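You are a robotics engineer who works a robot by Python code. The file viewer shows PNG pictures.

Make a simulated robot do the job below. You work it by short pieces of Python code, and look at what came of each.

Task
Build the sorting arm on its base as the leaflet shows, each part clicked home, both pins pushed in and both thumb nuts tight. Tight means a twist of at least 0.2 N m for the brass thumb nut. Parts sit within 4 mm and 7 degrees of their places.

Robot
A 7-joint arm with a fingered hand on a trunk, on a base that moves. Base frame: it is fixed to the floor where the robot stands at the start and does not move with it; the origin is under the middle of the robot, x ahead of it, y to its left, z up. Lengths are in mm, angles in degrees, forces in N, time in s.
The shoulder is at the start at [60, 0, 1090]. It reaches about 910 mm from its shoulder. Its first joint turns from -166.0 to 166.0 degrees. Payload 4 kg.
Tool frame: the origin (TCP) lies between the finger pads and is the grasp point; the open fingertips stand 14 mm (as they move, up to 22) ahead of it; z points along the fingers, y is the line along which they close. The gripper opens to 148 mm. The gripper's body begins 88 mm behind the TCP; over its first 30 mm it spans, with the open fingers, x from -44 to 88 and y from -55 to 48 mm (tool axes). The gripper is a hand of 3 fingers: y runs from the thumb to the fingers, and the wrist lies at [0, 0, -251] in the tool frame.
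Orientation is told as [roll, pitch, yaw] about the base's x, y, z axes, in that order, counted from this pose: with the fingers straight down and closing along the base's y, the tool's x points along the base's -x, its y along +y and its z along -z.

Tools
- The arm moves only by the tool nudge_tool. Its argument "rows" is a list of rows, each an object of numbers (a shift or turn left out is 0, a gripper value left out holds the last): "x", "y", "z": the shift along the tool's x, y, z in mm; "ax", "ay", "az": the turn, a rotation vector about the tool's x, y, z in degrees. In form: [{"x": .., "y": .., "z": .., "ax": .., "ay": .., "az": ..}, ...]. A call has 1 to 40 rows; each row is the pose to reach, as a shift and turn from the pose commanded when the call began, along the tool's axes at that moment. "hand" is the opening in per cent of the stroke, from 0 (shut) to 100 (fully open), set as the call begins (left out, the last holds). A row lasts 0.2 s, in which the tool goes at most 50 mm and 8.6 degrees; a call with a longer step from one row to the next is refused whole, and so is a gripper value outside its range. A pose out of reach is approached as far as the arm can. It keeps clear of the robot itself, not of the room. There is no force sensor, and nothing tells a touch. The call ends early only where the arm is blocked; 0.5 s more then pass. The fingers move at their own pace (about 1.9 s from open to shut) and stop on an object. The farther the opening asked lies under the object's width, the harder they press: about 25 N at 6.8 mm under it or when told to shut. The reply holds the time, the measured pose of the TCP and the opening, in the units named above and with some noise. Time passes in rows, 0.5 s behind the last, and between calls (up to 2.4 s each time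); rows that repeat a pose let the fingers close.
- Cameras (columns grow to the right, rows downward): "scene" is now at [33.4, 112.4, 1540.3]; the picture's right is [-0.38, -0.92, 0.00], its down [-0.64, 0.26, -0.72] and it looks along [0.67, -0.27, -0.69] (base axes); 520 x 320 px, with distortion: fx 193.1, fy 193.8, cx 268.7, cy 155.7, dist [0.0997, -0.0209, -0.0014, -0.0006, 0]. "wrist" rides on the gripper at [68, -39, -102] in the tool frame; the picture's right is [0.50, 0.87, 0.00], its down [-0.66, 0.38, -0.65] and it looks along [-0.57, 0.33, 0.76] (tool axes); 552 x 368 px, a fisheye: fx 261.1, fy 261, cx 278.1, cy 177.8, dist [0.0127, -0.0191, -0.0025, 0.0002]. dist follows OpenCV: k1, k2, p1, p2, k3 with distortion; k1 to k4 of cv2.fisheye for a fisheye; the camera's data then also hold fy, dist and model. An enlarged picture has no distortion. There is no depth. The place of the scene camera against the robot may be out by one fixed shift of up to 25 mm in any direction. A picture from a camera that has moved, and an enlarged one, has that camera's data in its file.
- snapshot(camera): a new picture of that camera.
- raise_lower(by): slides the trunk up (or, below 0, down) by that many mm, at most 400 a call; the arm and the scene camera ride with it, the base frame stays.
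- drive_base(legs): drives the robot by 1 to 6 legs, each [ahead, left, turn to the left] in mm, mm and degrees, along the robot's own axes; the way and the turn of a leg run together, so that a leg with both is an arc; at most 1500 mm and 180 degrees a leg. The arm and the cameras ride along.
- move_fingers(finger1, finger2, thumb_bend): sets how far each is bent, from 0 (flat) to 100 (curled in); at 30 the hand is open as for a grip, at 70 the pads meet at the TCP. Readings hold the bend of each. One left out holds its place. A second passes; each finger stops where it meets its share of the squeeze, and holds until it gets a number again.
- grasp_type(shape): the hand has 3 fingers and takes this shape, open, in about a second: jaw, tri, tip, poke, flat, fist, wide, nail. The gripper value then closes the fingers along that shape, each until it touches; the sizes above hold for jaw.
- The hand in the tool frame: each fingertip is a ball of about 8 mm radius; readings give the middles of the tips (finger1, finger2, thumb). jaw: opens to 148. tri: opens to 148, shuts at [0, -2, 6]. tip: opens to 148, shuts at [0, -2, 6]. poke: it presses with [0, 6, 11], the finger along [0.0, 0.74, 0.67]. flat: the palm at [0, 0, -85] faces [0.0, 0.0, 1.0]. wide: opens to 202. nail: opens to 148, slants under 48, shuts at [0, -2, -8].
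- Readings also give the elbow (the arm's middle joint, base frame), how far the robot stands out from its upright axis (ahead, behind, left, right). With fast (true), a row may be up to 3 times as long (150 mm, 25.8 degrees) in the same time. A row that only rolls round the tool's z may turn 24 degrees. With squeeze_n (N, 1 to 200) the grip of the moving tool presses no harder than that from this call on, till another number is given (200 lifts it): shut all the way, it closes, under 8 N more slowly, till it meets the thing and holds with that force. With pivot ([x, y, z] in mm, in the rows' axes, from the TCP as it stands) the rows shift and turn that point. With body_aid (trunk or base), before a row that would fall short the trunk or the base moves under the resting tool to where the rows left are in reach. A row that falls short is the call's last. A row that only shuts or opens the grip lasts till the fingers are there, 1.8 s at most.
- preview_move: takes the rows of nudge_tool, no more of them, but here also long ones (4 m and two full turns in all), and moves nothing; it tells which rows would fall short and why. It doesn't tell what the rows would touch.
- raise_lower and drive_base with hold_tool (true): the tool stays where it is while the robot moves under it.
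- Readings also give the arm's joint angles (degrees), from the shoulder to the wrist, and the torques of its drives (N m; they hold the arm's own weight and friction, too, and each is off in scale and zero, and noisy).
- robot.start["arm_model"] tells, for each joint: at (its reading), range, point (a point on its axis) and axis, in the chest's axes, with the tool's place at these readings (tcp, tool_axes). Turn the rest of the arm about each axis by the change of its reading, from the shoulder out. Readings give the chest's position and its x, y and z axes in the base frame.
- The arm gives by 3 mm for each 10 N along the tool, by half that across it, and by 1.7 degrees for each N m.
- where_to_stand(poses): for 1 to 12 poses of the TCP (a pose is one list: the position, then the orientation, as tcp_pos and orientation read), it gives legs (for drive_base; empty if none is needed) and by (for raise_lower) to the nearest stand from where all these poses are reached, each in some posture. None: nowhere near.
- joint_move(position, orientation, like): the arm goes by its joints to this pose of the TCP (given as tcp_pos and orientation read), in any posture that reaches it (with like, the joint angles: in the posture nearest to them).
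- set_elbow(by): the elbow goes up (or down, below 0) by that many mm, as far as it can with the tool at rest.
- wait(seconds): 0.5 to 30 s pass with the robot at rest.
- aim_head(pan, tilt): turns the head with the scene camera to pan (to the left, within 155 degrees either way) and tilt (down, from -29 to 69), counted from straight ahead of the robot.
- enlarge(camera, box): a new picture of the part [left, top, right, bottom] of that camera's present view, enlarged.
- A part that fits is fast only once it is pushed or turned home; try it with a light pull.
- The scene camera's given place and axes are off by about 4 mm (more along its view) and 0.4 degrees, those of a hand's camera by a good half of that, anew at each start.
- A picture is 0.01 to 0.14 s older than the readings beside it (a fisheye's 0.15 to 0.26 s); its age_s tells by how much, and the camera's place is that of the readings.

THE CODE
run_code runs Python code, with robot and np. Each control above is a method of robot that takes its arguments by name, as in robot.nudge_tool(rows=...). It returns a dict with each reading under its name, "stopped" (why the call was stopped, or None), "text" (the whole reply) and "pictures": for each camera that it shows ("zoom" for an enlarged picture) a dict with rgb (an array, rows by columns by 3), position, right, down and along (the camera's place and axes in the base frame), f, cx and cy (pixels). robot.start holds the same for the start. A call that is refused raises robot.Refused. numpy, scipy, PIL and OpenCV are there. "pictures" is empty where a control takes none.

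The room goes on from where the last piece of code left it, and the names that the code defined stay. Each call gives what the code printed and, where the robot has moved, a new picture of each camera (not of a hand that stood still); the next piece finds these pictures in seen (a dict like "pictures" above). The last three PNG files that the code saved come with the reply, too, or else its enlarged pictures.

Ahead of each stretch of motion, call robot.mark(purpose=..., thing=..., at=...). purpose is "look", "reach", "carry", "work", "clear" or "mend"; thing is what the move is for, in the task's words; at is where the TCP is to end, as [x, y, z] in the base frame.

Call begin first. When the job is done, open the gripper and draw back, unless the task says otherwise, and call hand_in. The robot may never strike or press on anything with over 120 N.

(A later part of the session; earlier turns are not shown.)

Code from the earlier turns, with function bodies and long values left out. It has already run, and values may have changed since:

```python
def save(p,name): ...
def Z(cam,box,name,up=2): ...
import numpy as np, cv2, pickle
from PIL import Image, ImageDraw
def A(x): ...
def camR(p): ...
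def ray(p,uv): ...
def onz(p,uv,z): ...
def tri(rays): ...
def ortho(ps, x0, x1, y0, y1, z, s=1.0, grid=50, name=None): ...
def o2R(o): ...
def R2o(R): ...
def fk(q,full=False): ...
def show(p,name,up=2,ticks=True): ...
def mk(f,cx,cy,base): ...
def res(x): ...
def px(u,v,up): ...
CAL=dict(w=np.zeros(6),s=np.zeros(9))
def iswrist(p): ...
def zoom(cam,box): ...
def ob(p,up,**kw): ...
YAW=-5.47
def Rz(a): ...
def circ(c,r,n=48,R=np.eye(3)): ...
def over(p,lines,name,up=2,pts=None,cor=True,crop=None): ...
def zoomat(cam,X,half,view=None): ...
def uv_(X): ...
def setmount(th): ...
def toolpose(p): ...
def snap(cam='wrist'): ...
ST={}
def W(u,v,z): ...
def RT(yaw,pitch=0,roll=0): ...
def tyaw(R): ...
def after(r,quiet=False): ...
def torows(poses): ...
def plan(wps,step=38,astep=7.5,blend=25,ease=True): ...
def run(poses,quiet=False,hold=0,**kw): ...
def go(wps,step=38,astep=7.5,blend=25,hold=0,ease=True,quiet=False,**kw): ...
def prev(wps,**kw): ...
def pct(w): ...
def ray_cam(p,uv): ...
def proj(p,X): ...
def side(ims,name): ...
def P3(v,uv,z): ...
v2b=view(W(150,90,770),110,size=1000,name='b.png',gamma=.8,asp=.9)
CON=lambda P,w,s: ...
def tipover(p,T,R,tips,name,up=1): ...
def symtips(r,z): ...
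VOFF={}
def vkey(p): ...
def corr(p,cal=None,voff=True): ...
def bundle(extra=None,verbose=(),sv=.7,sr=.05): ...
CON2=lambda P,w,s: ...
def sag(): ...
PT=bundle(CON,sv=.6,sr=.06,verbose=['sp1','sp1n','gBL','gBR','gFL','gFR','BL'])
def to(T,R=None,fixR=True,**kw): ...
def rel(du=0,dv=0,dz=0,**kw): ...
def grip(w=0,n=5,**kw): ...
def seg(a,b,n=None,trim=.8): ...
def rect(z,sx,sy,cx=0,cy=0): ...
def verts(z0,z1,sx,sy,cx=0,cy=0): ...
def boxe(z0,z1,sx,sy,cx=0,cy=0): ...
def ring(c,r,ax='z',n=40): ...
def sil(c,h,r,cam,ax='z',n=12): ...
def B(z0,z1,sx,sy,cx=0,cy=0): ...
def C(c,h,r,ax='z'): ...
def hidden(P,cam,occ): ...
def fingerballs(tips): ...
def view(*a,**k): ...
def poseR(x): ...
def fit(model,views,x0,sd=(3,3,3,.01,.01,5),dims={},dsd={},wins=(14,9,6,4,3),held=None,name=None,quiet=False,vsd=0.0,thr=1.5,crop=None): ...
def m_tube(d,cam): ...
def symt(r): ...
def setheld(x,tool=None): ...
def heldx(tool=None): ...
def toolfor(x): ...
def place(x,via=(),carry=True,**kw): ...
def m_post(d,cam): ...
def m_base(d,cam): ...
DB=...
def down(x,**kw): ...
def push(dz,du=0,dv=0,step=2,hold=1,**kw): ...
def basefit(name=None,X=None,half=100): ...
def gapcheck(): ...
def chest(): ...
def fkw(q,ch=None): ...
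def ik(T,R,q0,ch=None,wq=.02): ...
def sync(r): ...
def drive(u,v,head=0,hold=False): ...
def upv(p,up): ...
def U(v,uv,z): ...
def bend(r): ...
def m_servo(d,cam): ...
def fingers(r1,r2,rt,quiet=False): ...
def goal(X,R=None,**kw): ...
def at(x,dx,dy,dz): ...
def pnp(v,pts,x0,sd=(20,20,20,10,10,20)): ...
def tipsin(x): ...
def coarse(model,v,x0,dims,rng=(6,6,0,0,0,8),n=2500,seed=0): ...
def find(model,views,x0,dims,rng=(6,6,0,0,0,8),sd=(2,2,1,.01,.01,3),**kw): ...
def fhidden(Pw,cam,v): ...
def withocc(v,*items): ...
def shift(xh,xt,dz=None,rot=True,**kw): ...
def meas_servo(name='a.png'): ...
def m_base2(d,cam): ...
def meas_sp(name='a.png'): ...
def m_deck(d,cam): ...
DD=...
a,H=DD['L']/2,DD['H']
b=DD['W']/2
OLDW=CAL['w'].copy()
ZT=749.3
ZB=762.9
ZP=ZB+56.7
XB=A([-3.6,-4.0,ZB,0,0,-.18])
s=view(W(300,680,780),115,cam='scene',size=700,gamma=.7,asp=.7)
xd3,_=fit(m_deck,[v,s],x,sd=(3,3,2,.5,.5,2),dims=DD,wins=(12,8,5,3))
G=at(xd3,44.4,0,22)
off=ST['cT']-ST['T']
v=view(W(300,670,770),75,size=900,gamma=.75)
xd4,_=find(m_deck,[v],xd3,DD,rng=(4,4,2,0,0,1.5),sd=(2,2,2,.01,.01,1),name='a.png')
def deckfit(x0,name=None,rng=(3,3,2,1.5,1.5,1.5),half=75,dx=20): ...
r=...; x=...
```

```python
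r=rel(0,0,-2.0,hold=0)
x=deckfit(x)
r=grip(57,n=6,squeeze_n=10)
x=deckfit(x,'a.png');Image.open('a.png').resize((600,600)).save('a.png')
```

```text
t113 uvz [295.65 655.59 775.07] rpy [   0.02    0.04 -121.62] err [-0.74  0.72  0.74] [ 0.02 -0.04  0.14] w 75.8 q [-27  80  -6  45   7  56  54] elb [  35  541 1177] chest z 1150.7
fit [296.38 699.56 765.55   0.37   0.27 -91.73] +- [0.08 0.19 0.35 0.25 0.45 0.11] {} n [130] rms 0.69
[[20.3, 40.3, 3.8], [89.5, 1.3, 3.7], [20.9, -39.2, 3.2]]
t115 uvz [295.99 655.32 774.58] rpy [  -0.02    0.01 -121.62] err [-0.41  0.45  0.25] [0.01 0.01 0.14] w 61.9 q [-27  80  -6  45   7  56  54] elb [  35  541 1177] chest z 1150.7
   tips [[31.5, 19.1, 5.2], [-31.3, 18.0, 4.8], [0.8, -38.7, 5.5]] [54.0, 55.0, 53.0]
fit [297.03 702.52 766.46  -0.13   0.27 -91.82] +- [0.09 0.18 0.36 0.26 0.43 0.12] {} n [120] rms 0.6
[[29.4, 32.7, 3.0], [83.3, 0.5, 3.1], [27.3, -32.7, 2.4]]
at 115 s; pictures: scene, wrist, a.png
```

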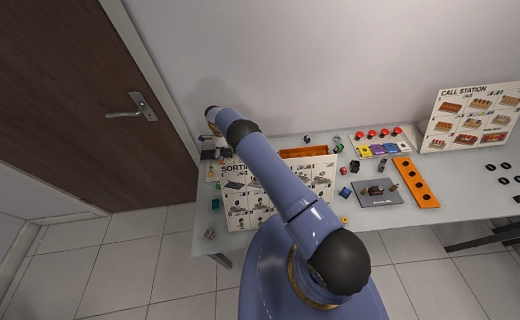

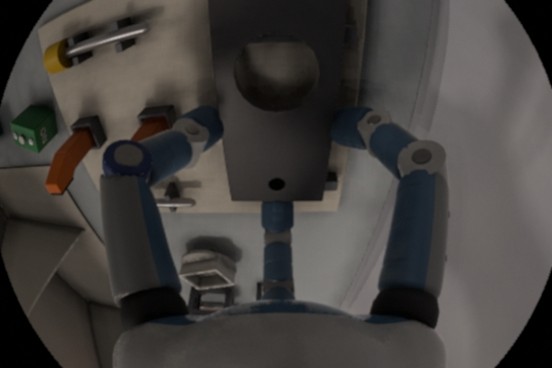

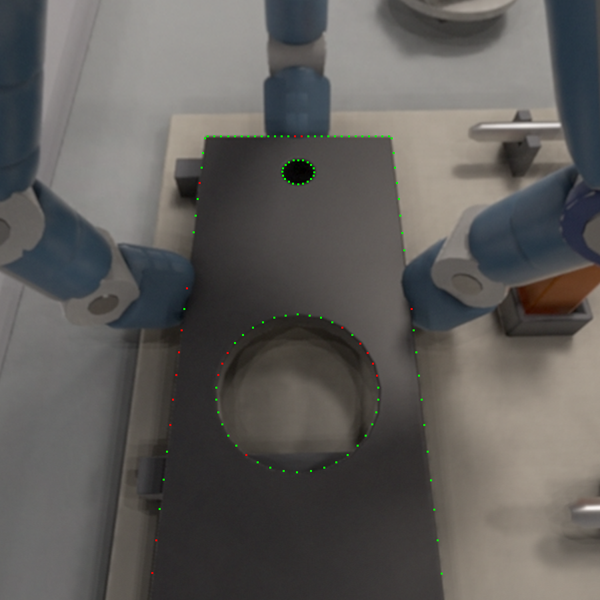

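```python
setheld(x)
robot.mark(purpose='carry',thing='deck plate',at=list(W(-3,-50,808)))
r=rel(0,0,8,step=4,hold=2);print(r['fingertips'])
x=deckfit(heldx(),'a.png',rng=(3,3,4,6,2,1.5));Image.open('a.png').resize((600,600)).save('a.png');print(heldx())
```

```text
held [ 40.74 -23.85   8.13]
t117 uvz [296.61 655.02 781.61] rpy [  -0.02   -0.11 -121.6 ] err [ 0.21  0.15 -0.72] [-0.08  0.07  0.15] w 61.9 q [-28  78  -6  46   7  56  54] elb [  32  536 1183] chest z 1150.7
[[32.9, 18.6, 5.6], [-31.2, 17.0, 5.1], [0.8, -40.1, 6.0]]
fit [296.93 702.86 772.03  -1.75   0.12 -91.36] +- [0.08 0.18 0.32 0.24 0.45 0.12] {} n [127] rms 0.6
[[28.9, 33.4, 3.1], [83.5, -0.2, 2.0], [27.1, -33.4, 2.7]]
[297.63 702.21 773.41  -0.23   0.33 -91.81]
at 117 s; pictures: scene, wrist, a.png
```

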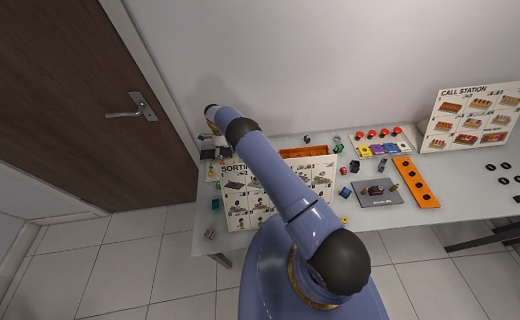

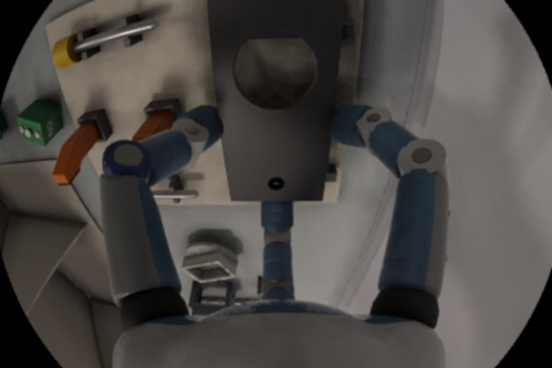

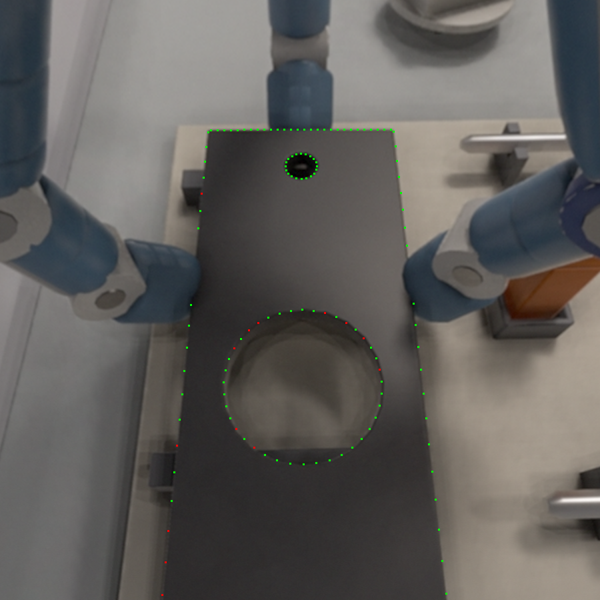

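```python
setheld(x)
r=rel(0,0,10,step=3,hold=5);print(r['fingertips'])
x=deckfit(heldx(),'a.png',rng=(3,3,4,6,2,1.5));Image.open('a.png').resize((500,500)).save('a.png');print(heldx())
```

```text
held [ 40.93 -24.8    9.52]
t119 uvz [296.61 654.33 791.65] rpy [   0.08   -0.17 -121.64] err [ 0.22 -0.54 -0.68] [-0.18  0.02  0.12] w 60.8 q [-28  77  -6  47   7  57  54] elb [  31  536 1193] chest z 1150.7
[[32.7, 17.4, 5.2], [-31.2, 17.4, 6.3], [-0.3, -38.8, 6.1]]
fit [296.9  702.31 781.73  -1.55   0.69 -91.21] +- [0.06 0.16 0.26 0.21 0.44 0.1 ] {} n [126] rms 0.67
[[28.7, 32.2, 4.2], [83.8, -0.1, 1.5], [28.7, -32.9, 2.6]]
[296.97 702.15 781.98  -1.85   0.07 -91.4 ]
at 119 s; pictures: scene, wrist, a.png
```

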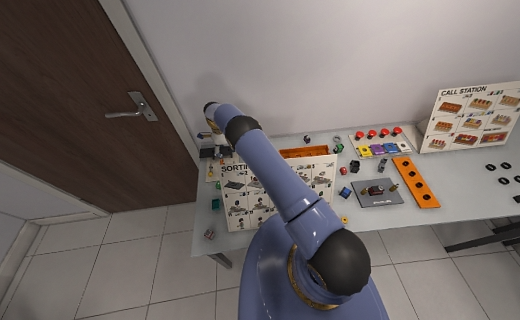

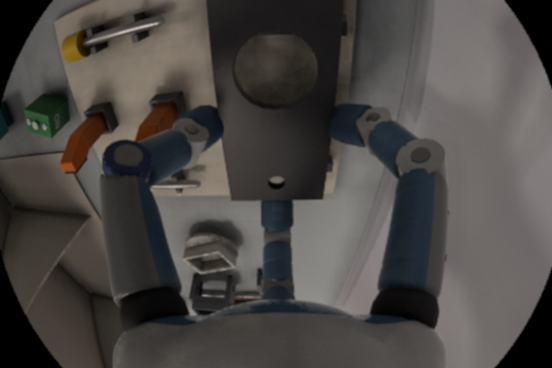

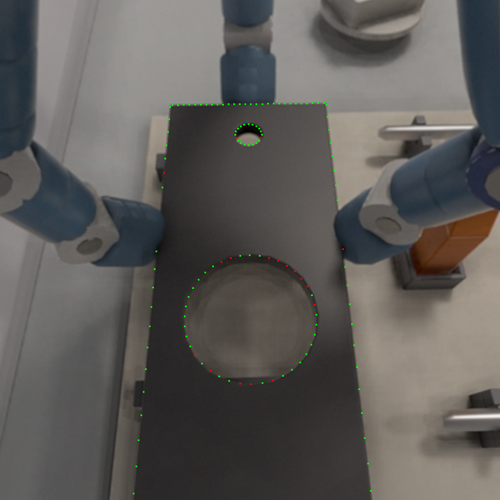

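```python
setheld(x)
tgt=np.r_[XB[:2],ZP+12,0,0,XB[5]-90];T2,R2=toolfor(tgt)
wps=[(ST['cT']+Rz(YAW)@A([-5,-5,70]),ST['cR']),(W(250,350,875),R2),(W(190,30,875),R2),(T2+Rz(YAW)@A([15,0,25]),R2),(T2,R2)]
prev(wps)
r=go(wps,step=28,blend=30,hold=2)
x=deckfit(heldx(),'a.png',rng=(3,3,3,3,2,1.5));print(heldx())
v23=view(W(XB[0],XB[1],800),115,size=1100,gamma=.7,name='b.png')
Image.open('a.png').resize((450,450)).save('a.png')
```

```text
held [ 41.03 -24.93   9.77]
every row is in reach
fingertips at the last pose, as now bent (base frame): [[441.0, -647.0, 835.0], [403.0, -699.0, 833.0], [375.0, -640.0, 834.0]]
t126 uvz [ -3.98 -52.22 839.91] rpy [  -0.37    1.5  -120.52] err [-0.83  0.   -0.31] [0.1  0.2  0.11] w 61.4 q [ 58  53  -2  90   4  38 -32] elb [-115  137 1325] chest z 1150.7
fit [ -4.89  -3.73 830.82  -0.47  -0.22 -89.97] +- [0.06 0.18 0.25 0.2  0.46 0.1 ] {} n [120] rms 0.61
[[29.1, 32.5, 4.3], [84.1, -0.4, 3.1], [28.0, -33.1, 4.0]]
[ -4.55  -3.98 831.38   0.1    0.2  -90.07]
at 126 s; pictures: scene, wrist, b.png, a.png
```

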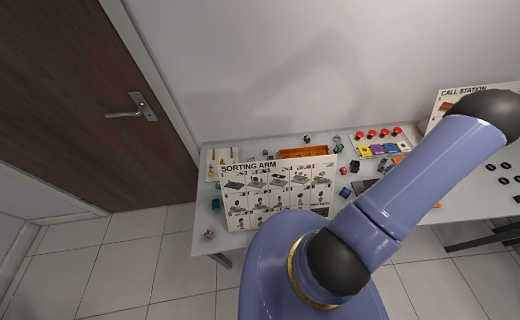

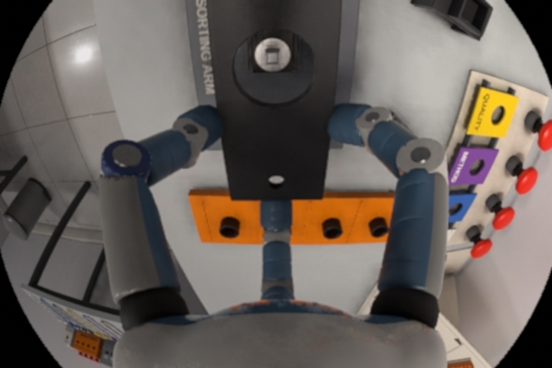

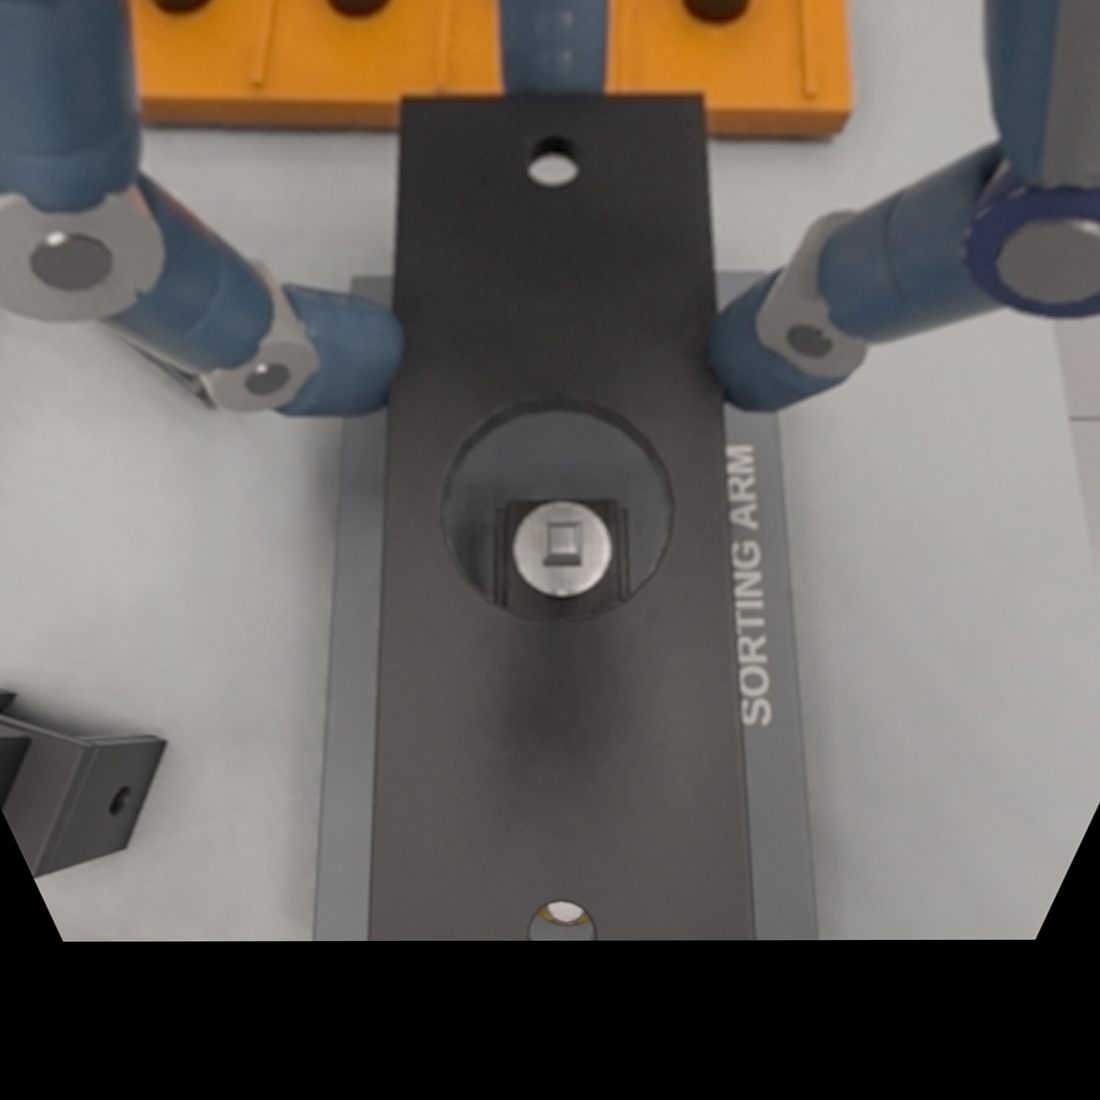

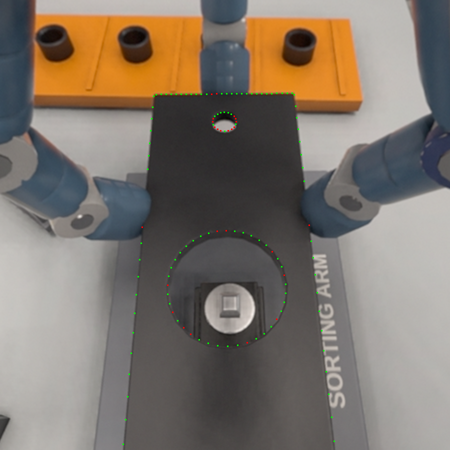

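```python
def m_base3(d,cam):
    E=[seg((s*d['sx']/2,-40,0),(s*d['sx']/2,89,0),50) for s in(-1,1)]+[seg((s*59,-d['sy']/2,0),(s*48,-d['sy']/2,0),8) for s in(-1,1)]
    return E+ring((0,-.3,38.3),10.05,n=60),[]
def meas_deck(name='a.png'):
    v=view(W(*at(heldx(),20,0,5)),75,size=900,gamma=.75);vb=view(W(XB[0],XB[1],790),85,size=1000,gamma=.7)
    xh,_=fit(m_deck,[v],heldx(),sd=(1,1,1,1,1,1),dims=DD,wins=(10,6,4,3))
    xb,_=find(m_base3,[vb],XB,DB,rng=(4,4,2,0,0,1),sd=(2,2,1.5,.01,.01,1),name=name)
    Image.open(name).resize((600,600)).save(name)
    tg=np.r_[xb[:3],0,0,xb[5]-90];print('to go',tg-xh);return xh,tg
setheld(x);xh,tg=meas_deck()
```

```text
held [ 41.05 -25.35  10.33]
fit [ -4.89  -3.78 830.81  -0.52  -0.25 -89.98] +- [0.06 0.19 0.25 0.21 0.42 0.1 ] {} n [123] rms 0.61
fit [ -6.27  -3.88 762.54   0.     0.    -0.09] +- [0.06 0.1  0.19 0.01 0.01 0.12] {} n [149] rms 0.64
to go [ -1.37  -0.1  -68.28   0.52   0.25  -0.11]
at 126 s; pictures: a.png
```

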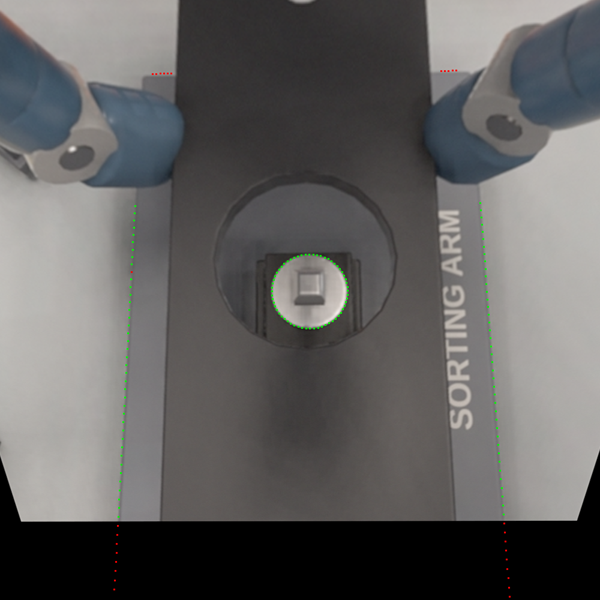

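```python
print('post L',U(v23,(565,901),tg[2]+56.7),'hole',uv_(W(*xh[:3])+poseR(xh)@A([-64,0,0])))
setheld(xh);tg[1]+=.4
r=shift(xh,tg,dz=58.7,step=4,hold=2)
xh,tg=meas_deck()
v=view(W(*at(tg,-55,0,60)),25,size=500,gamma=.7,name='b.png');print('hole',uv_(W(*xh[:3])+poseR(xh)@A([-64,0,0])))
```

```text
post L [ -5.75  59.51 819.24] hole [ -4.92  60.22 830.24]
held [ 41.01 -25.32  10.33]
t128 uvz [ -4.27 -54.   828.62] rpy [  -0.43    1.9  -120.61] err [ 0.31 -1.99 -1.59] [-0.04 -0.21  0.14] w 61.4 q [ 59  54  -2  89   5  38 -32] elb [-113  134 1319] chest z 1150.7
fit [ -5.12  -5.47 819.95  -0.12  -0.46 -90.06] +- [0.06 0.17 0.26 0.2  0.42 0.1 ] {} n [122] rms 0.61
fit [ -4.86  -5.07 763.23   0.     0.    -0.22] +- [0.05 0.09 0.17 0.01 0.01 0.11] {} n [157] rms 0.59
to go [  0.26   0.4  -56.72   0.12   0.46  -0.16]
hole [ -5.05  58.53 819.81]
at 128 s; pictures: scene, wrist, a.png, b.png
```

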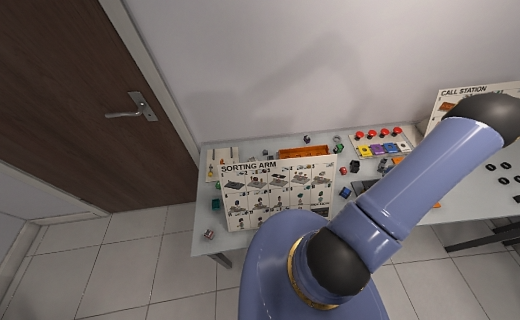

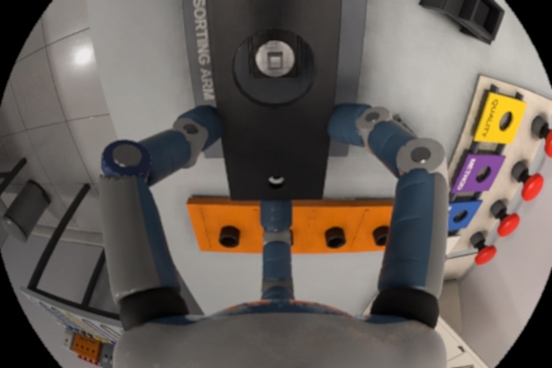

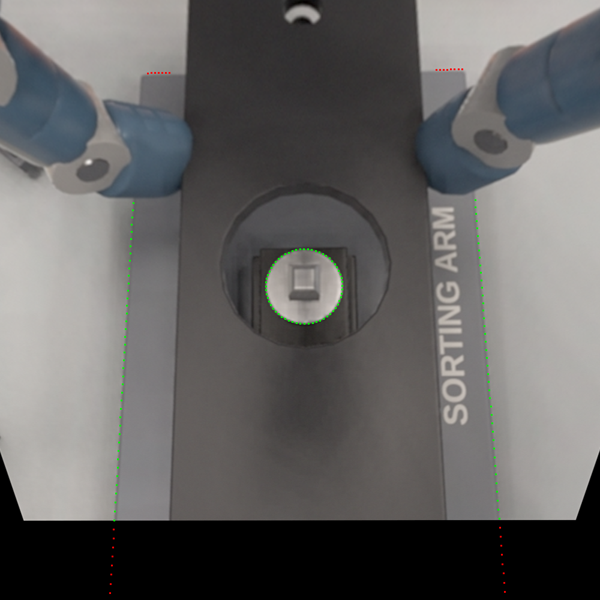

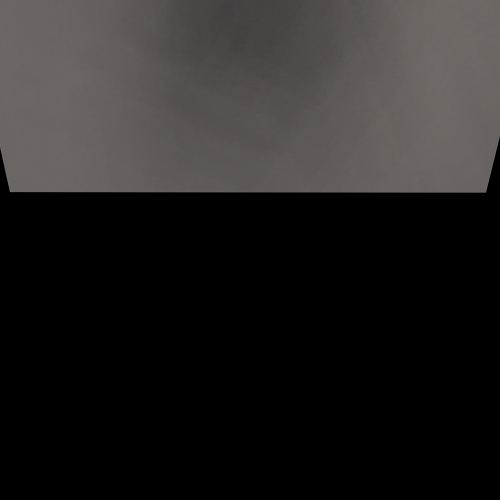

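```python
setheld(xh)
r=rel(.1,.3,-5,step=1.5,hold=1)
xh,tg=meas_deck();print(heldx())
v=view(W(*at(tg,55,0,55)),25,size=500,gamma=.6,name='b.png')
```

```text
held [ 41.02 -25.36  10.22]
t129 uvz [ -4.49 -52.08 825.  ] rpy [  -0.42    1.91 -120.65] err [-0.01 -0.37 -0.2 ] [-0.03 -0.22  0.09] w 61.4 q [ 59  55  -2  89   5  38 -33] elb [-114  129 1313] chest z 1150.7
fit [ -5.14  -3.55 816.34  -0.17  -0.58 -90.41] +- [0.06 0.18 0.25 0.22 0.66 0.1 ] {} n [121] rms 0.61
fit [ -4.68  -3.74 764.03   0.     0.    -0.27] +- [0.05 0.09 0.16 0.01 0.01 0.11] {} n [154] rms 0.58
to go [  0.46  -0.19 -52.31   0.17   0.58   0.14]
[ -5.3   -3.56 816.34  -0.11  -0.47 -90.1 ]
at 129 s; pictures: scene, wrist, a.png, b.png
```

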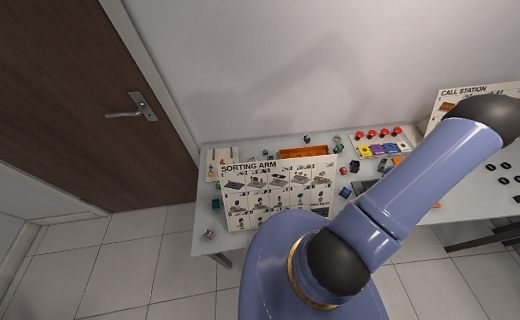

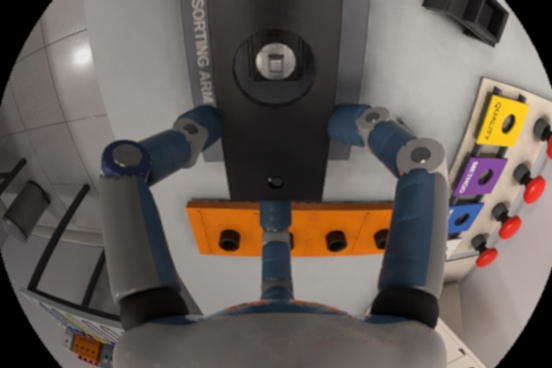

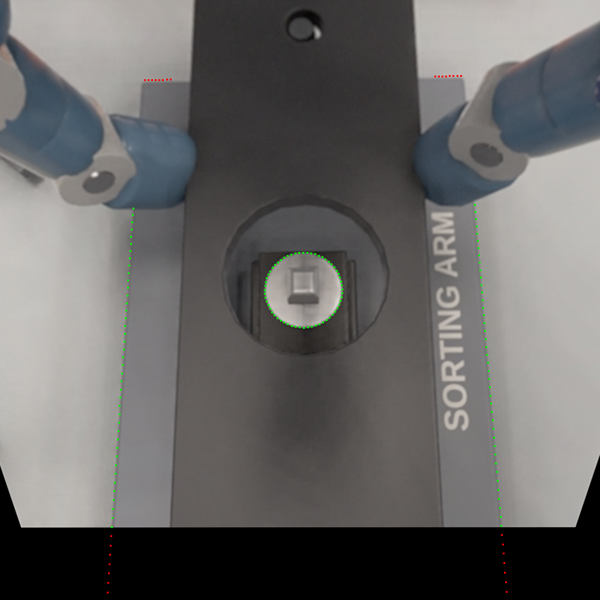

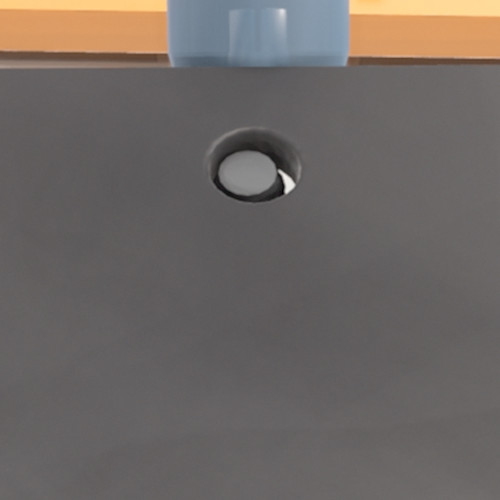

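```python
setheld(xh)
r=rel(.3,0,-16.3,step=3,hold=1);print(r['fingertips'])
xh,tg=meas_deck();print(heldx())
```

```text
held [ 41.11 -25.23  10.23]
t132 uvz [ -4.03 -52.98 808.95] rpy [  -0.45    1.95 -120.6 ] err [ 0.15 -1.27  0.04] [ 0.01 -0.22  0.15] w 61.4 q [ 59  57  -2  88   5  37 -33] elb [-108  126 1306] chest z 1150.7
[[32.7, 17.4, 5.2], [-31.4, 15.8, 4.9], [-0.6, -40.3, 5.3]]
fit [ -4.73  -4.41 800.85   0.37  -0.3  -90.37] +- [0.06 0.17 0.25 0.19 0.41 0.1 ] {} n [119] rms 0.64
fit [ -4.46  -4.26 763.26   0.    -0.    -0.24] +- [0.05 0.09 0.15 0.01 0.01 0.11] {} n [153] rms 0.59
to go [  0.27   0.15 -37.58  -0.37   0.3    0.13]
[ -4.72  -4.44 800.32  -0.13  -0.58 -90.36]
at 132 s; pictures: scene, wrist, a.png
```

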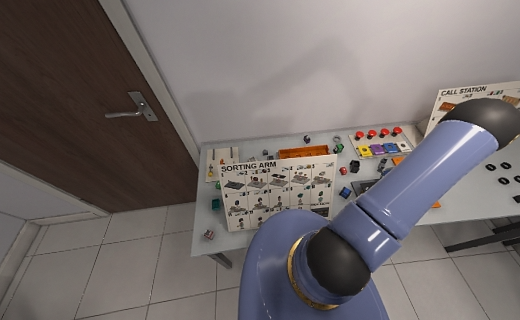

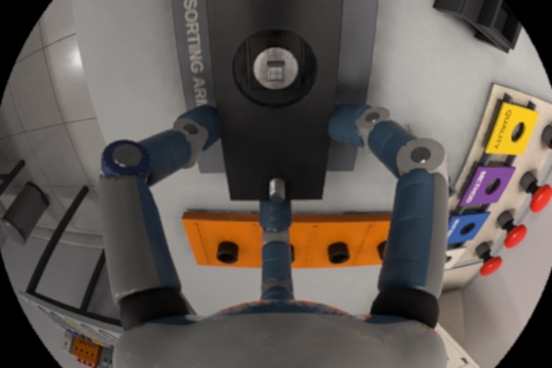

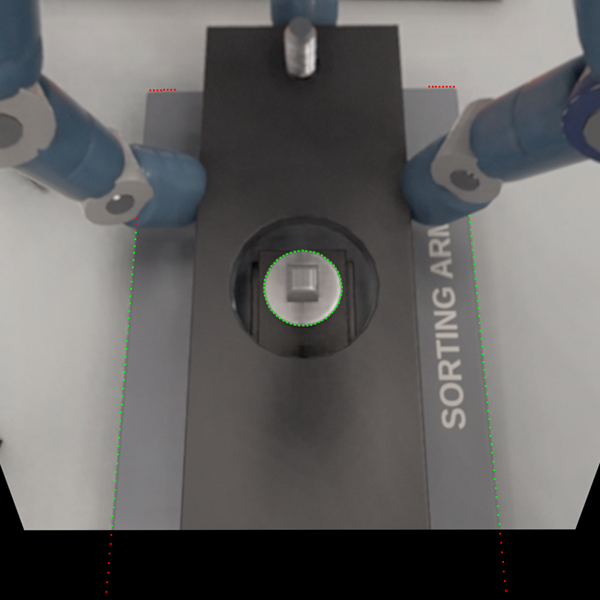

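```python
lib22=r'''
LEAF=[(W(60,231,1011),W(60,662,1011)),(W(60,231,1011),W(-90,231,750)),(W(60,662,1011),W(-90,662,750))]
def segd(a,b,c,d):
    s=np.linspace(0,1,40)[:,None];P=a+(b-a)*s;e=d-c;t=np.clip((P-c)@e/(e@e),0,1);return np.linalg.norm(P-c-t[:,None]*e,axis=1).min()
def clear(poses,q=None):
    """least gap of forearm, hand and hand camera to the leaflet's edges along a path"""
    q=A(ST['r']['joint angles']) if q is None else q;best={}
    for T,R in poses:
        q,e=ik(T,R,q,wq=.05);_,_,P=fkw(q);cam=T+R@A([85,-49,-118])
        for n,a,b,rad in (('fore',P[3],P[5],50),('upper',P[1],P[3],60),('hand',P[5],T+R@A([0,0,-90]),50),('fing',T+R@A([0,0,-90]),T+R@A([0,0,-35]),65),('cam',cam,cam+[0,0,1],28)):
            g=min(segd(a,b,*L) for L in LEAF)-rad;best[n]=min(best.get(n,1e9),round(g))
    print('gaps',best,'q end',q.round());return q
'''
open('lib22.py','w').write(lib22); exec(lib22)
XB=A([-4.4,-4.1,763.2,0,0,-.2]);ZB=763.2
robot.mark(purpose='clear',thing='deck plate',at=list(W(-4,-53,870)))
r=grip(78,n=2)
nb=uv_(PT['nutB'])+[-1.5,0,0];print(nb,uv_(PT['nutA']))
robot.mark(purpose='reach',thing='brass thumb nut',at=list(W(nb[0],nb[1],764)))
wps=[(ST['cT']+[0,0,55],ST['cR']),(W(70,60,870),RT(-50)),(W(nb[0],nb[1]-15,840),RT(10)),(W(nb[0],nb[1],800),RT(20))]
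prev(wps);clear(plan(wps+[(W(nb[0],nb[1],764),RT(20))]))
```

```text
t133 uvz [ -4.26 -53.05 807.34] rpy [  -0.52    2.   -120.59] err [-0.08 -1.34 -1.56] [ 0.09 -0.18  0.15] w 78.3 q [ 59  57  -2  88   5  36 -33] elb [-111  127 1304] chest z 1150.7
   tips [[41.4, 23.3, 5.5], [-40.5, 23.2, 6.0], [0.5, -47.2, 5.5]] [49.0, 49.0, 48.0]
[109.15 166.44 757.8 ] [-102.65  178.53  757.79]
every row is in reach
fingertips at the last pose, as now bent (base frame): [[494.0, -444.0, 794.0], [573.0, -424.0, 794.0], [551.0, -502.0, 794.0]]
gaps {'fore': 28, 'upper': 239, 'hand': 31, 'fing': 51, 'cam': 115} q end [  45.   58.   19.  106.  -43.   23. -105.]
at 133 s; pictures: scene, wrist
```

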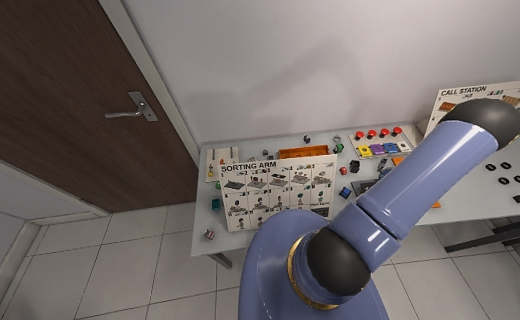

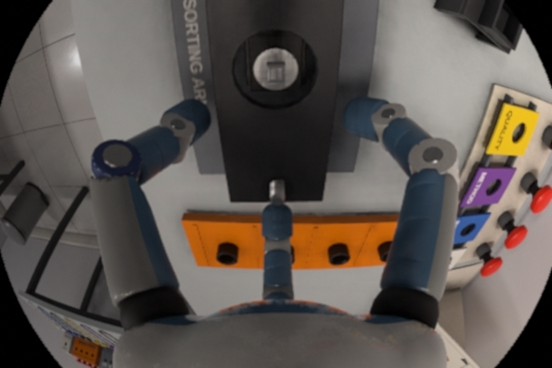

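```python
wps=[(ST['cT']+[0,0,55],ST['cR']),(W(70,60,870),RT(-50)),(W(nb[0],nb[1]-10,845),RT(12)),(W(nb[0],nb[1],815),RT(20))]
r=go(wps,hold=2)
v24=view(W(nb[0],nb[1],756),28,size=600,gamma=.8)
DN=dict(r=14,h=13,ri=4.5)
xn,DN=find(m_tube,[v24],[nb[0],nb[1],ZT,0,0,0],DN,rng=(6,6,0,0,0,0),sd=(2,2,.5,.01,.01,.01),dsd=dict(r=1,h=1,ri=1),name='a.png',wins=(14,9,6,4,3))
```

```text
t138 uvz [109.65 166.49 814.67] rpy [ 0.1  -0.   19.93] err [ 0.5   0.06 -0.33] [ 0.09  0.03 -0.07] w 78.3 q [  50   52   24  108  -41   29 -107] elb [ -74  181 1336] chest z 1150.4
fit [107.4  165.85 749.3   -0.    -0.     0.  ] +- [0.31 0.39 0.5  0.01 0.01 0.01] {'r': 14.07, 'h': 13.0, 'ri': 4.37} n [101] rms 0.5
at 138 s; pictures: scene, wrist, a.png
```

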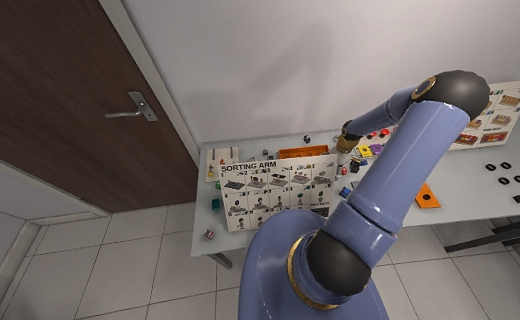

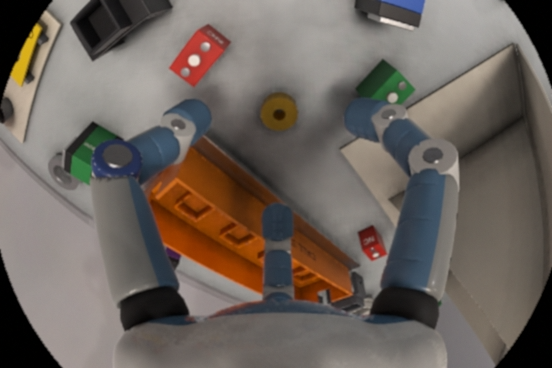

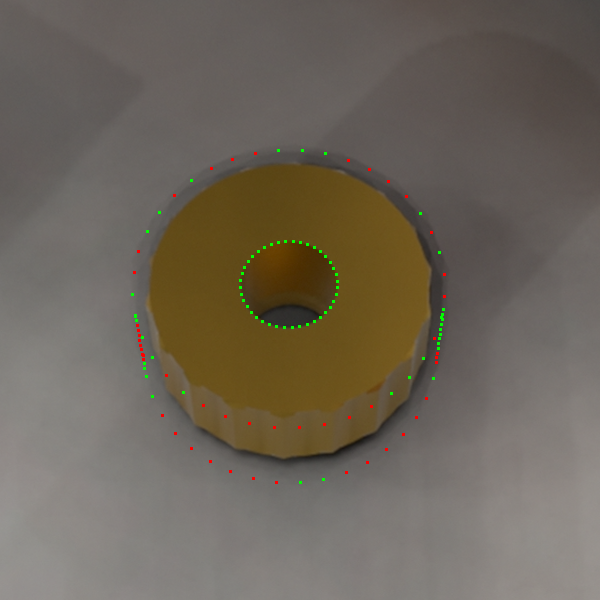

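```python
DN=dict(r=12.7,h=11,ri=4.4);v2b['tips']=None
xn,DN=fit(m_tube,[v24,v2b],[107.8,166.3,751,0,0,0],sd=(2,2,2,.01,.01,.01),dims=DN,dsd=dict(r=1,h=2,ri=1),name='a.png',wins=(12,9,6,4,3),vsd=.7,crop=30)
# table height from the neighbours' feet
w=view(W(112,100,762),30,size=500,gamma=.8,name='b.png')
```

```text
fit [108.04 165.44 751.1   -0.    -0.    -0.  ] +- [0.76 0.73 1.21 0.01 0.01 0.01] {'r': 12.76, 'h': 9.8, 'ri': 4.28} n [121, 117] rms 0.79 voff [-0.18  0.64  0.43  0.2  -0.75 -0.42]
at 138 s; pictures: a.png, b.png
```

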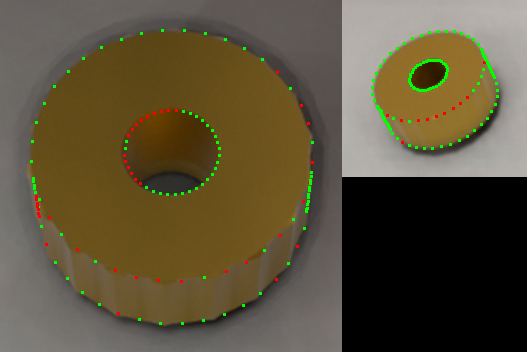

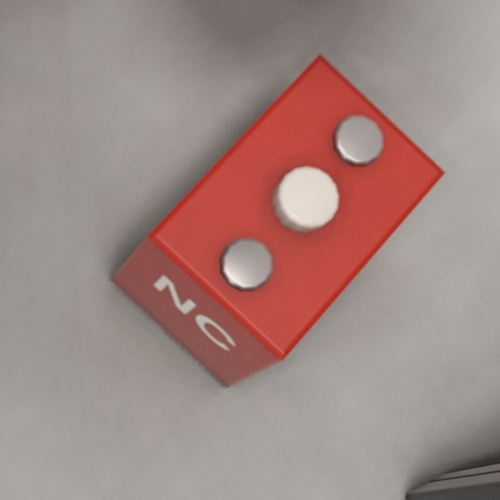

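```python
xn,_=fit(m_tube,[v24],xn,sd=(2,2,2,.01,.01,.01),dims=DN,wins=(9,6,4,3));c0=ST['cT'][2];print('tool above nut',ST['T'][2]-xn[2],'cmd',c0)
r=goal([xn[0],xn[1],xn[2]+27],step=12,hold=3,hand=pct(40));print(r['fingertips'])
def nutfit(x0,name=None,rng=(4,4,2,0,0,0),sd=(2,2,2,.01,.01,.01)):
    v=view(W(x0[0],x0[1],x0[2]+5),28,size=600,gamma=.8)
    x,_=find(m_tube,[v],x0,DN,rng=rng,sd=sd,name=name);print('   tool-nut',uv_(ST['T'])-x[:3],'cmd z',round(ST['cT'][2],2),'tq',ST['r']['joint torques']);return x,v
xn2,v25=nutfit(xn,'a.png')
```

```text
fit [107.76 166.01 751.67  -0.    -0.    -0.  ] +- [0.14 0.17 0.45 0.01 0.01 0.01] {} n [119] rms 0.91
tool above nut 62.99439613307027 cmd 815.0000000000002
t140 uvz [107.9  164.74 779.92] rpy [ 0.09  0.04 19.98] err [ 0.64 -1.21  0.91] [ 0.07  0.07 -0.02] w 39.6 q [  48   56   21  107  -43   25 -105] elb [ -55  172 1311] chest z 1150.4
[[23.8, 12.5, 5.6], [-25.1, 14.2, 5.9], [0.1, -28.2, 5.8]]
fit [108.44 165.91 753.47  -0.    -0.    -0.  ] +- [0.15 0.18 0.36 0.01 0.01 0.01] {} n [118] rms 0.87
   tool-nut [-0.54 -1.17 26.45] cmd z 779.01 tq [-0.34, -17.73, 2.71, -2.22, 0.01, -0.01, 0.01]
at 140 s; pictures: scene, wrist, a.png
```

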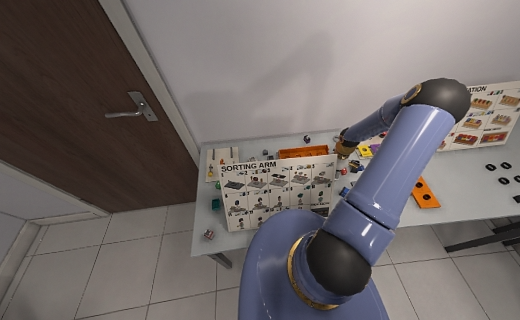

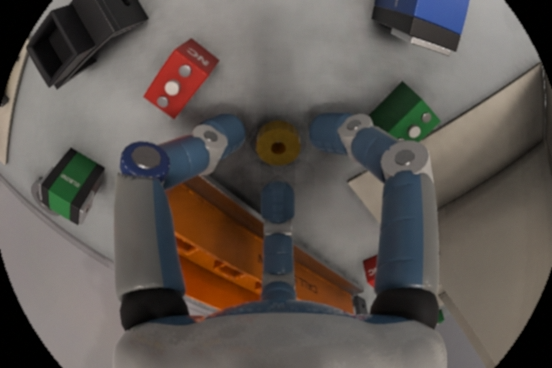

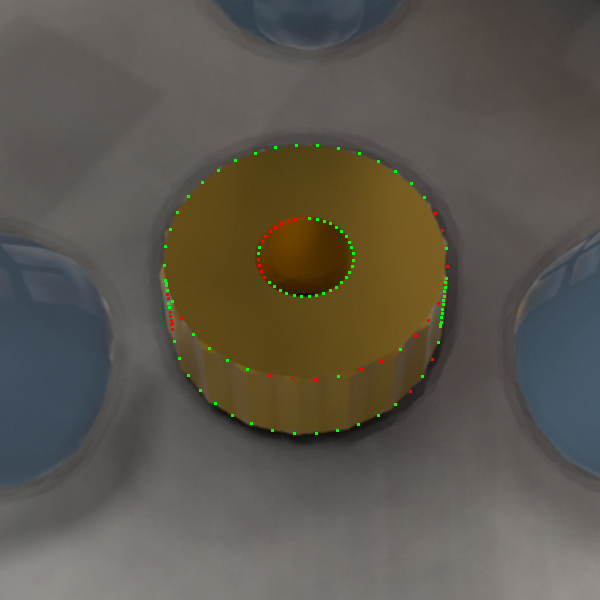

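```python
r=rel(.4,.8,-15,step=6,hold=1)
xn3,v26=nutfit(xn2,'a.png')
```

```text
t141 uvz [107.99 165.92 764.39] rpy [ 0.03  0.1  19.88] err [ 0.32 -0.84  0.39] [-0.01  0.11 -0.12] w 39.7 q [  46   58   19  106  -44   24 -104] elb [ -48  173 1300] chest z 1150.5
fit [109.28 165.67 752.3   -0.    -0.    -0.  ] +- [0.15 0.18 0.32 0.01 0.01 0.01] {} n [121] rms 0.86
   tool-nut [-1.29  0.25 12.09] cmd z 764.01 tq [-0.76, -16.87, 2.62, -2.22, -0.04, -0.26, 0.04]
at 141 s; pictures: scene, wrist, a.png
```

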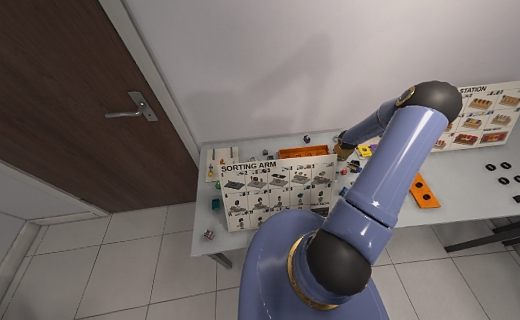

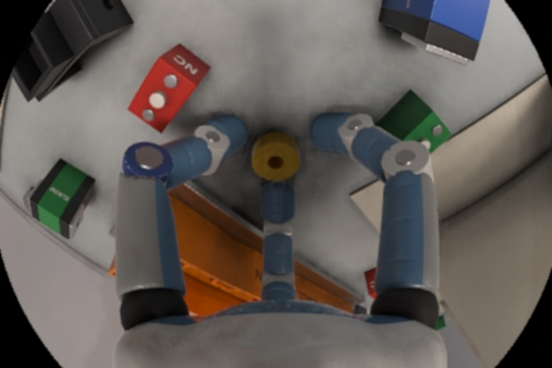

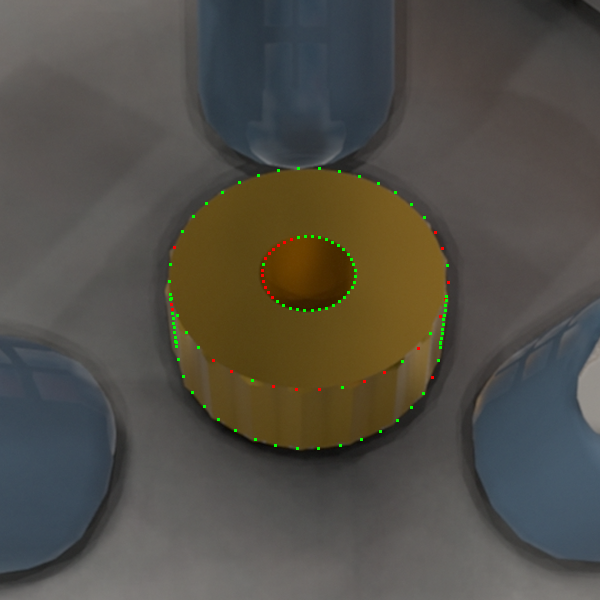

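```python
r=go([(ST['cT']+Rz(YAW)@A([1.0,0,-.5]),ST['cR'])],hold=5,hand=pct(11),squeeze_n=15);print(r['fingertips'])
xh,v=nutfit(xn3,'a.png',rng=(3,3,2,4,4,0),sd=(2,2,2,3,3,.01));setheld(xh)
robot.mark(purpose='carry',thing='brass thumb nut',at=list(W(-4.2,60,820)))
pl=at(XB,0,DB['pv'],0)
if 15<r['grip_width']<28 and abs(xh[3])<6 and abs(xh[4])<6:
    T2,R2=toolfor([pl[0],pl[1],ZP+24,0,0,xh[5]])
    r=go([(ST['cT']+[0,0,50],ST['cR']),(W(70,120,862),R2),(T2+[0,0,6],R2),(T2,R2)],step=28,hold=2)
    v27=view(W(pl[0],pl[1],825),40,size=800,gamma=.7,asp=1.1)
    xh,_=find(m_tube,[v27],heldx(),DN,rng=(2,2,2,4,4,0),sd=(2,2,1,3,3,.01),name='b.png');print(heldx())
```

```text
t142 uvz [108.35 166.09 762.16] rpy [-0.1  -0.02 19.88] err [-0.31 -0.66 -1.35] [-0.09 -0.05 -0.12] w 23.0 q [  46   58   19  106  -44   24 -104] elb [ -48  176 1301] chest z 1150.4
[[15.7, 8.7, 4.7], [-15.9, 9.4, 4.7], [0.7, -16.9, 4.9]]
fit [107.74 167.04 751.64  -1.4    0.6    0.  ] +- [0.32 0.39 0.55 0.76 0.78 0.01] {} n [74] rms 0.78
   tool-nut [ 0.61 -0.95 10.52] cmd z 763.51 tq [-0.63, -16.87, 2.28, -1.78, 0.0, 0.05, 0.07]
held [ 0.25  1.12 10.52]
t145 uvz [ -5.09  57.55 854.83] rpy [ 0.92 -0.91 19.81] err [-1.41 -1.21  0.73] [-0.14  0.11 -0.05] w 23.2 q [  76   46   30  113  -39   32 -130] elb [-187  133 1365] chest z 1150.4
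fit [ -5.4   58.59 844.33   0.86   0.35  -0.05] +- [0.31 0.38 0.5  0.72 0.75 0.01] {} n [72] rms 0.83
[ -5.61  58.73 844.33  -0.14   0.12  -0.05]
at 145 s; pictures: scene, wrist, a.png, b.png
```

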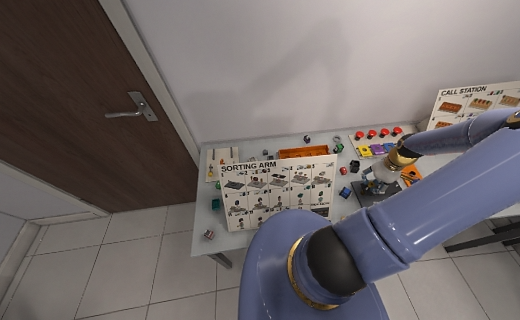

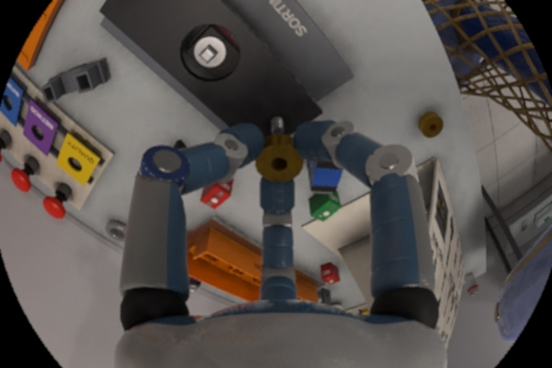

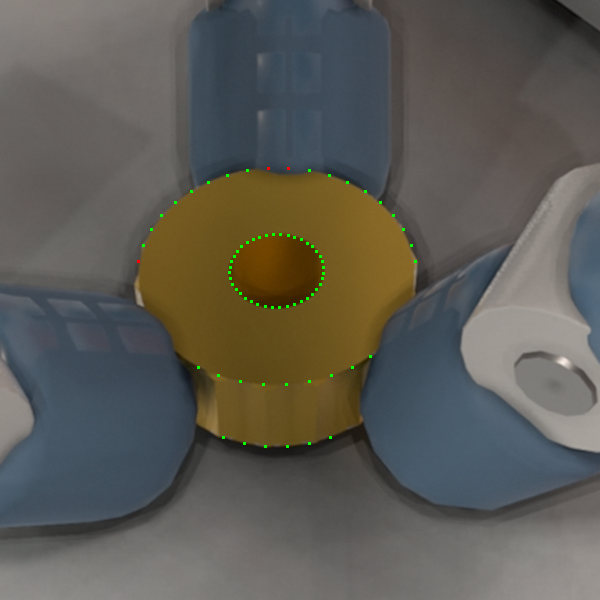

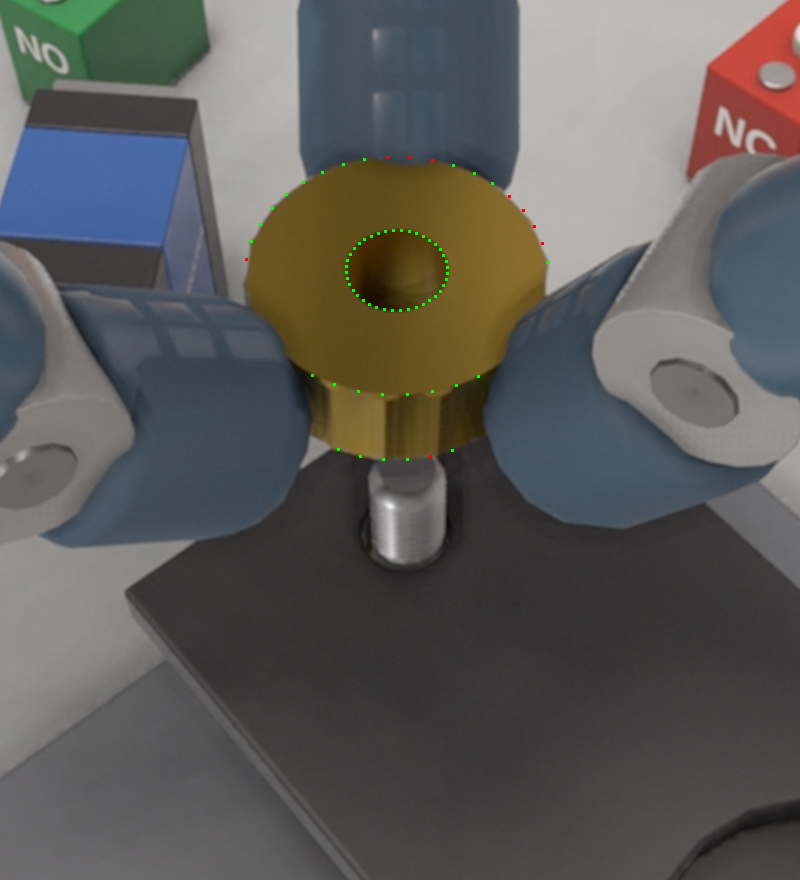

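```python
lib23=r'''
ZD=37.0
def m_stage(d,cam):
    """base with deck and posts; origin = middle of the base plate's top"""
    E=[seg(e[0][0]-e[1][0]*.8,e[0][-1]+e[1][0]*.8,28) for e in rect(0,d['sx'],d['sy'])+rect(ZD+5,55.7,155.6)+rect(ZD,55.7,155.6)]
    occ=[B(-12,0,d['sx'],d['sy']),B(ZD,ZD+5,55.7,155.6)]
    if not d.get('bearing'): E+=ring((0,0,ZD+5),18.4)
    for s in(-1,1):
        c=A([0,s*d['pv'],ZD+5])
        if s not in d.get('nuts',()): E+=sil(c,13,3.95,cam,n=20)+ring(c+[0,0,14.7],3.1,n=16)+ring(c,4.56,n=24);occ+=[C(c,13.7,3.95)]
        else: occ+=[C(c,14,12.8)]
    return E,occ+list(d.get('occ',[]))
def stagefit(X,half,occs=(),name=None,sd=(2,2,2,.01,.01,1),rng=(4,4,2,0,0,1),extra=None,**dk):
    v=view(W(*X),half,size=1000,gamma=.7);d=dict(DB,**dk)
    vs=[withocc(v,*occs)]+([withocc(extra,*occs)] if extra is not None else [])
    x,_=find(m_stage,vs,XB,d,rng=rng,sd=sd,name=name)
    if name: im=Image.open(name);im.resize((im.width*3//5,im.height*3//5)).save(name)
    return x
'''
open('lib23.py','w').write(lib23); exec(lib23)
xh[3:5]*=.5;setheld(xh)
xb=stagefit([pl[0],pl[1]-15,800],75,occs=[(xh,m_tube,DN)],extra=v27,name='a.png')
tg=np.r_[at(xb,0,DB['pv'],56.7),0,0,xh[5]];print(tg-xh)
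```

```text
held [ 0.11  0.92 10.52]
fit [ -4.5   -5.17 764.7   -0.     0.    -0.34] +- [0.1  0.1  0.25 0.01 0.01 0.08] {} n [162, 82] rms 0.77
[  1.29   0.3  -22.93  -0.43  -0.17   0.  ]
at 145 s; pictures: a.png
```

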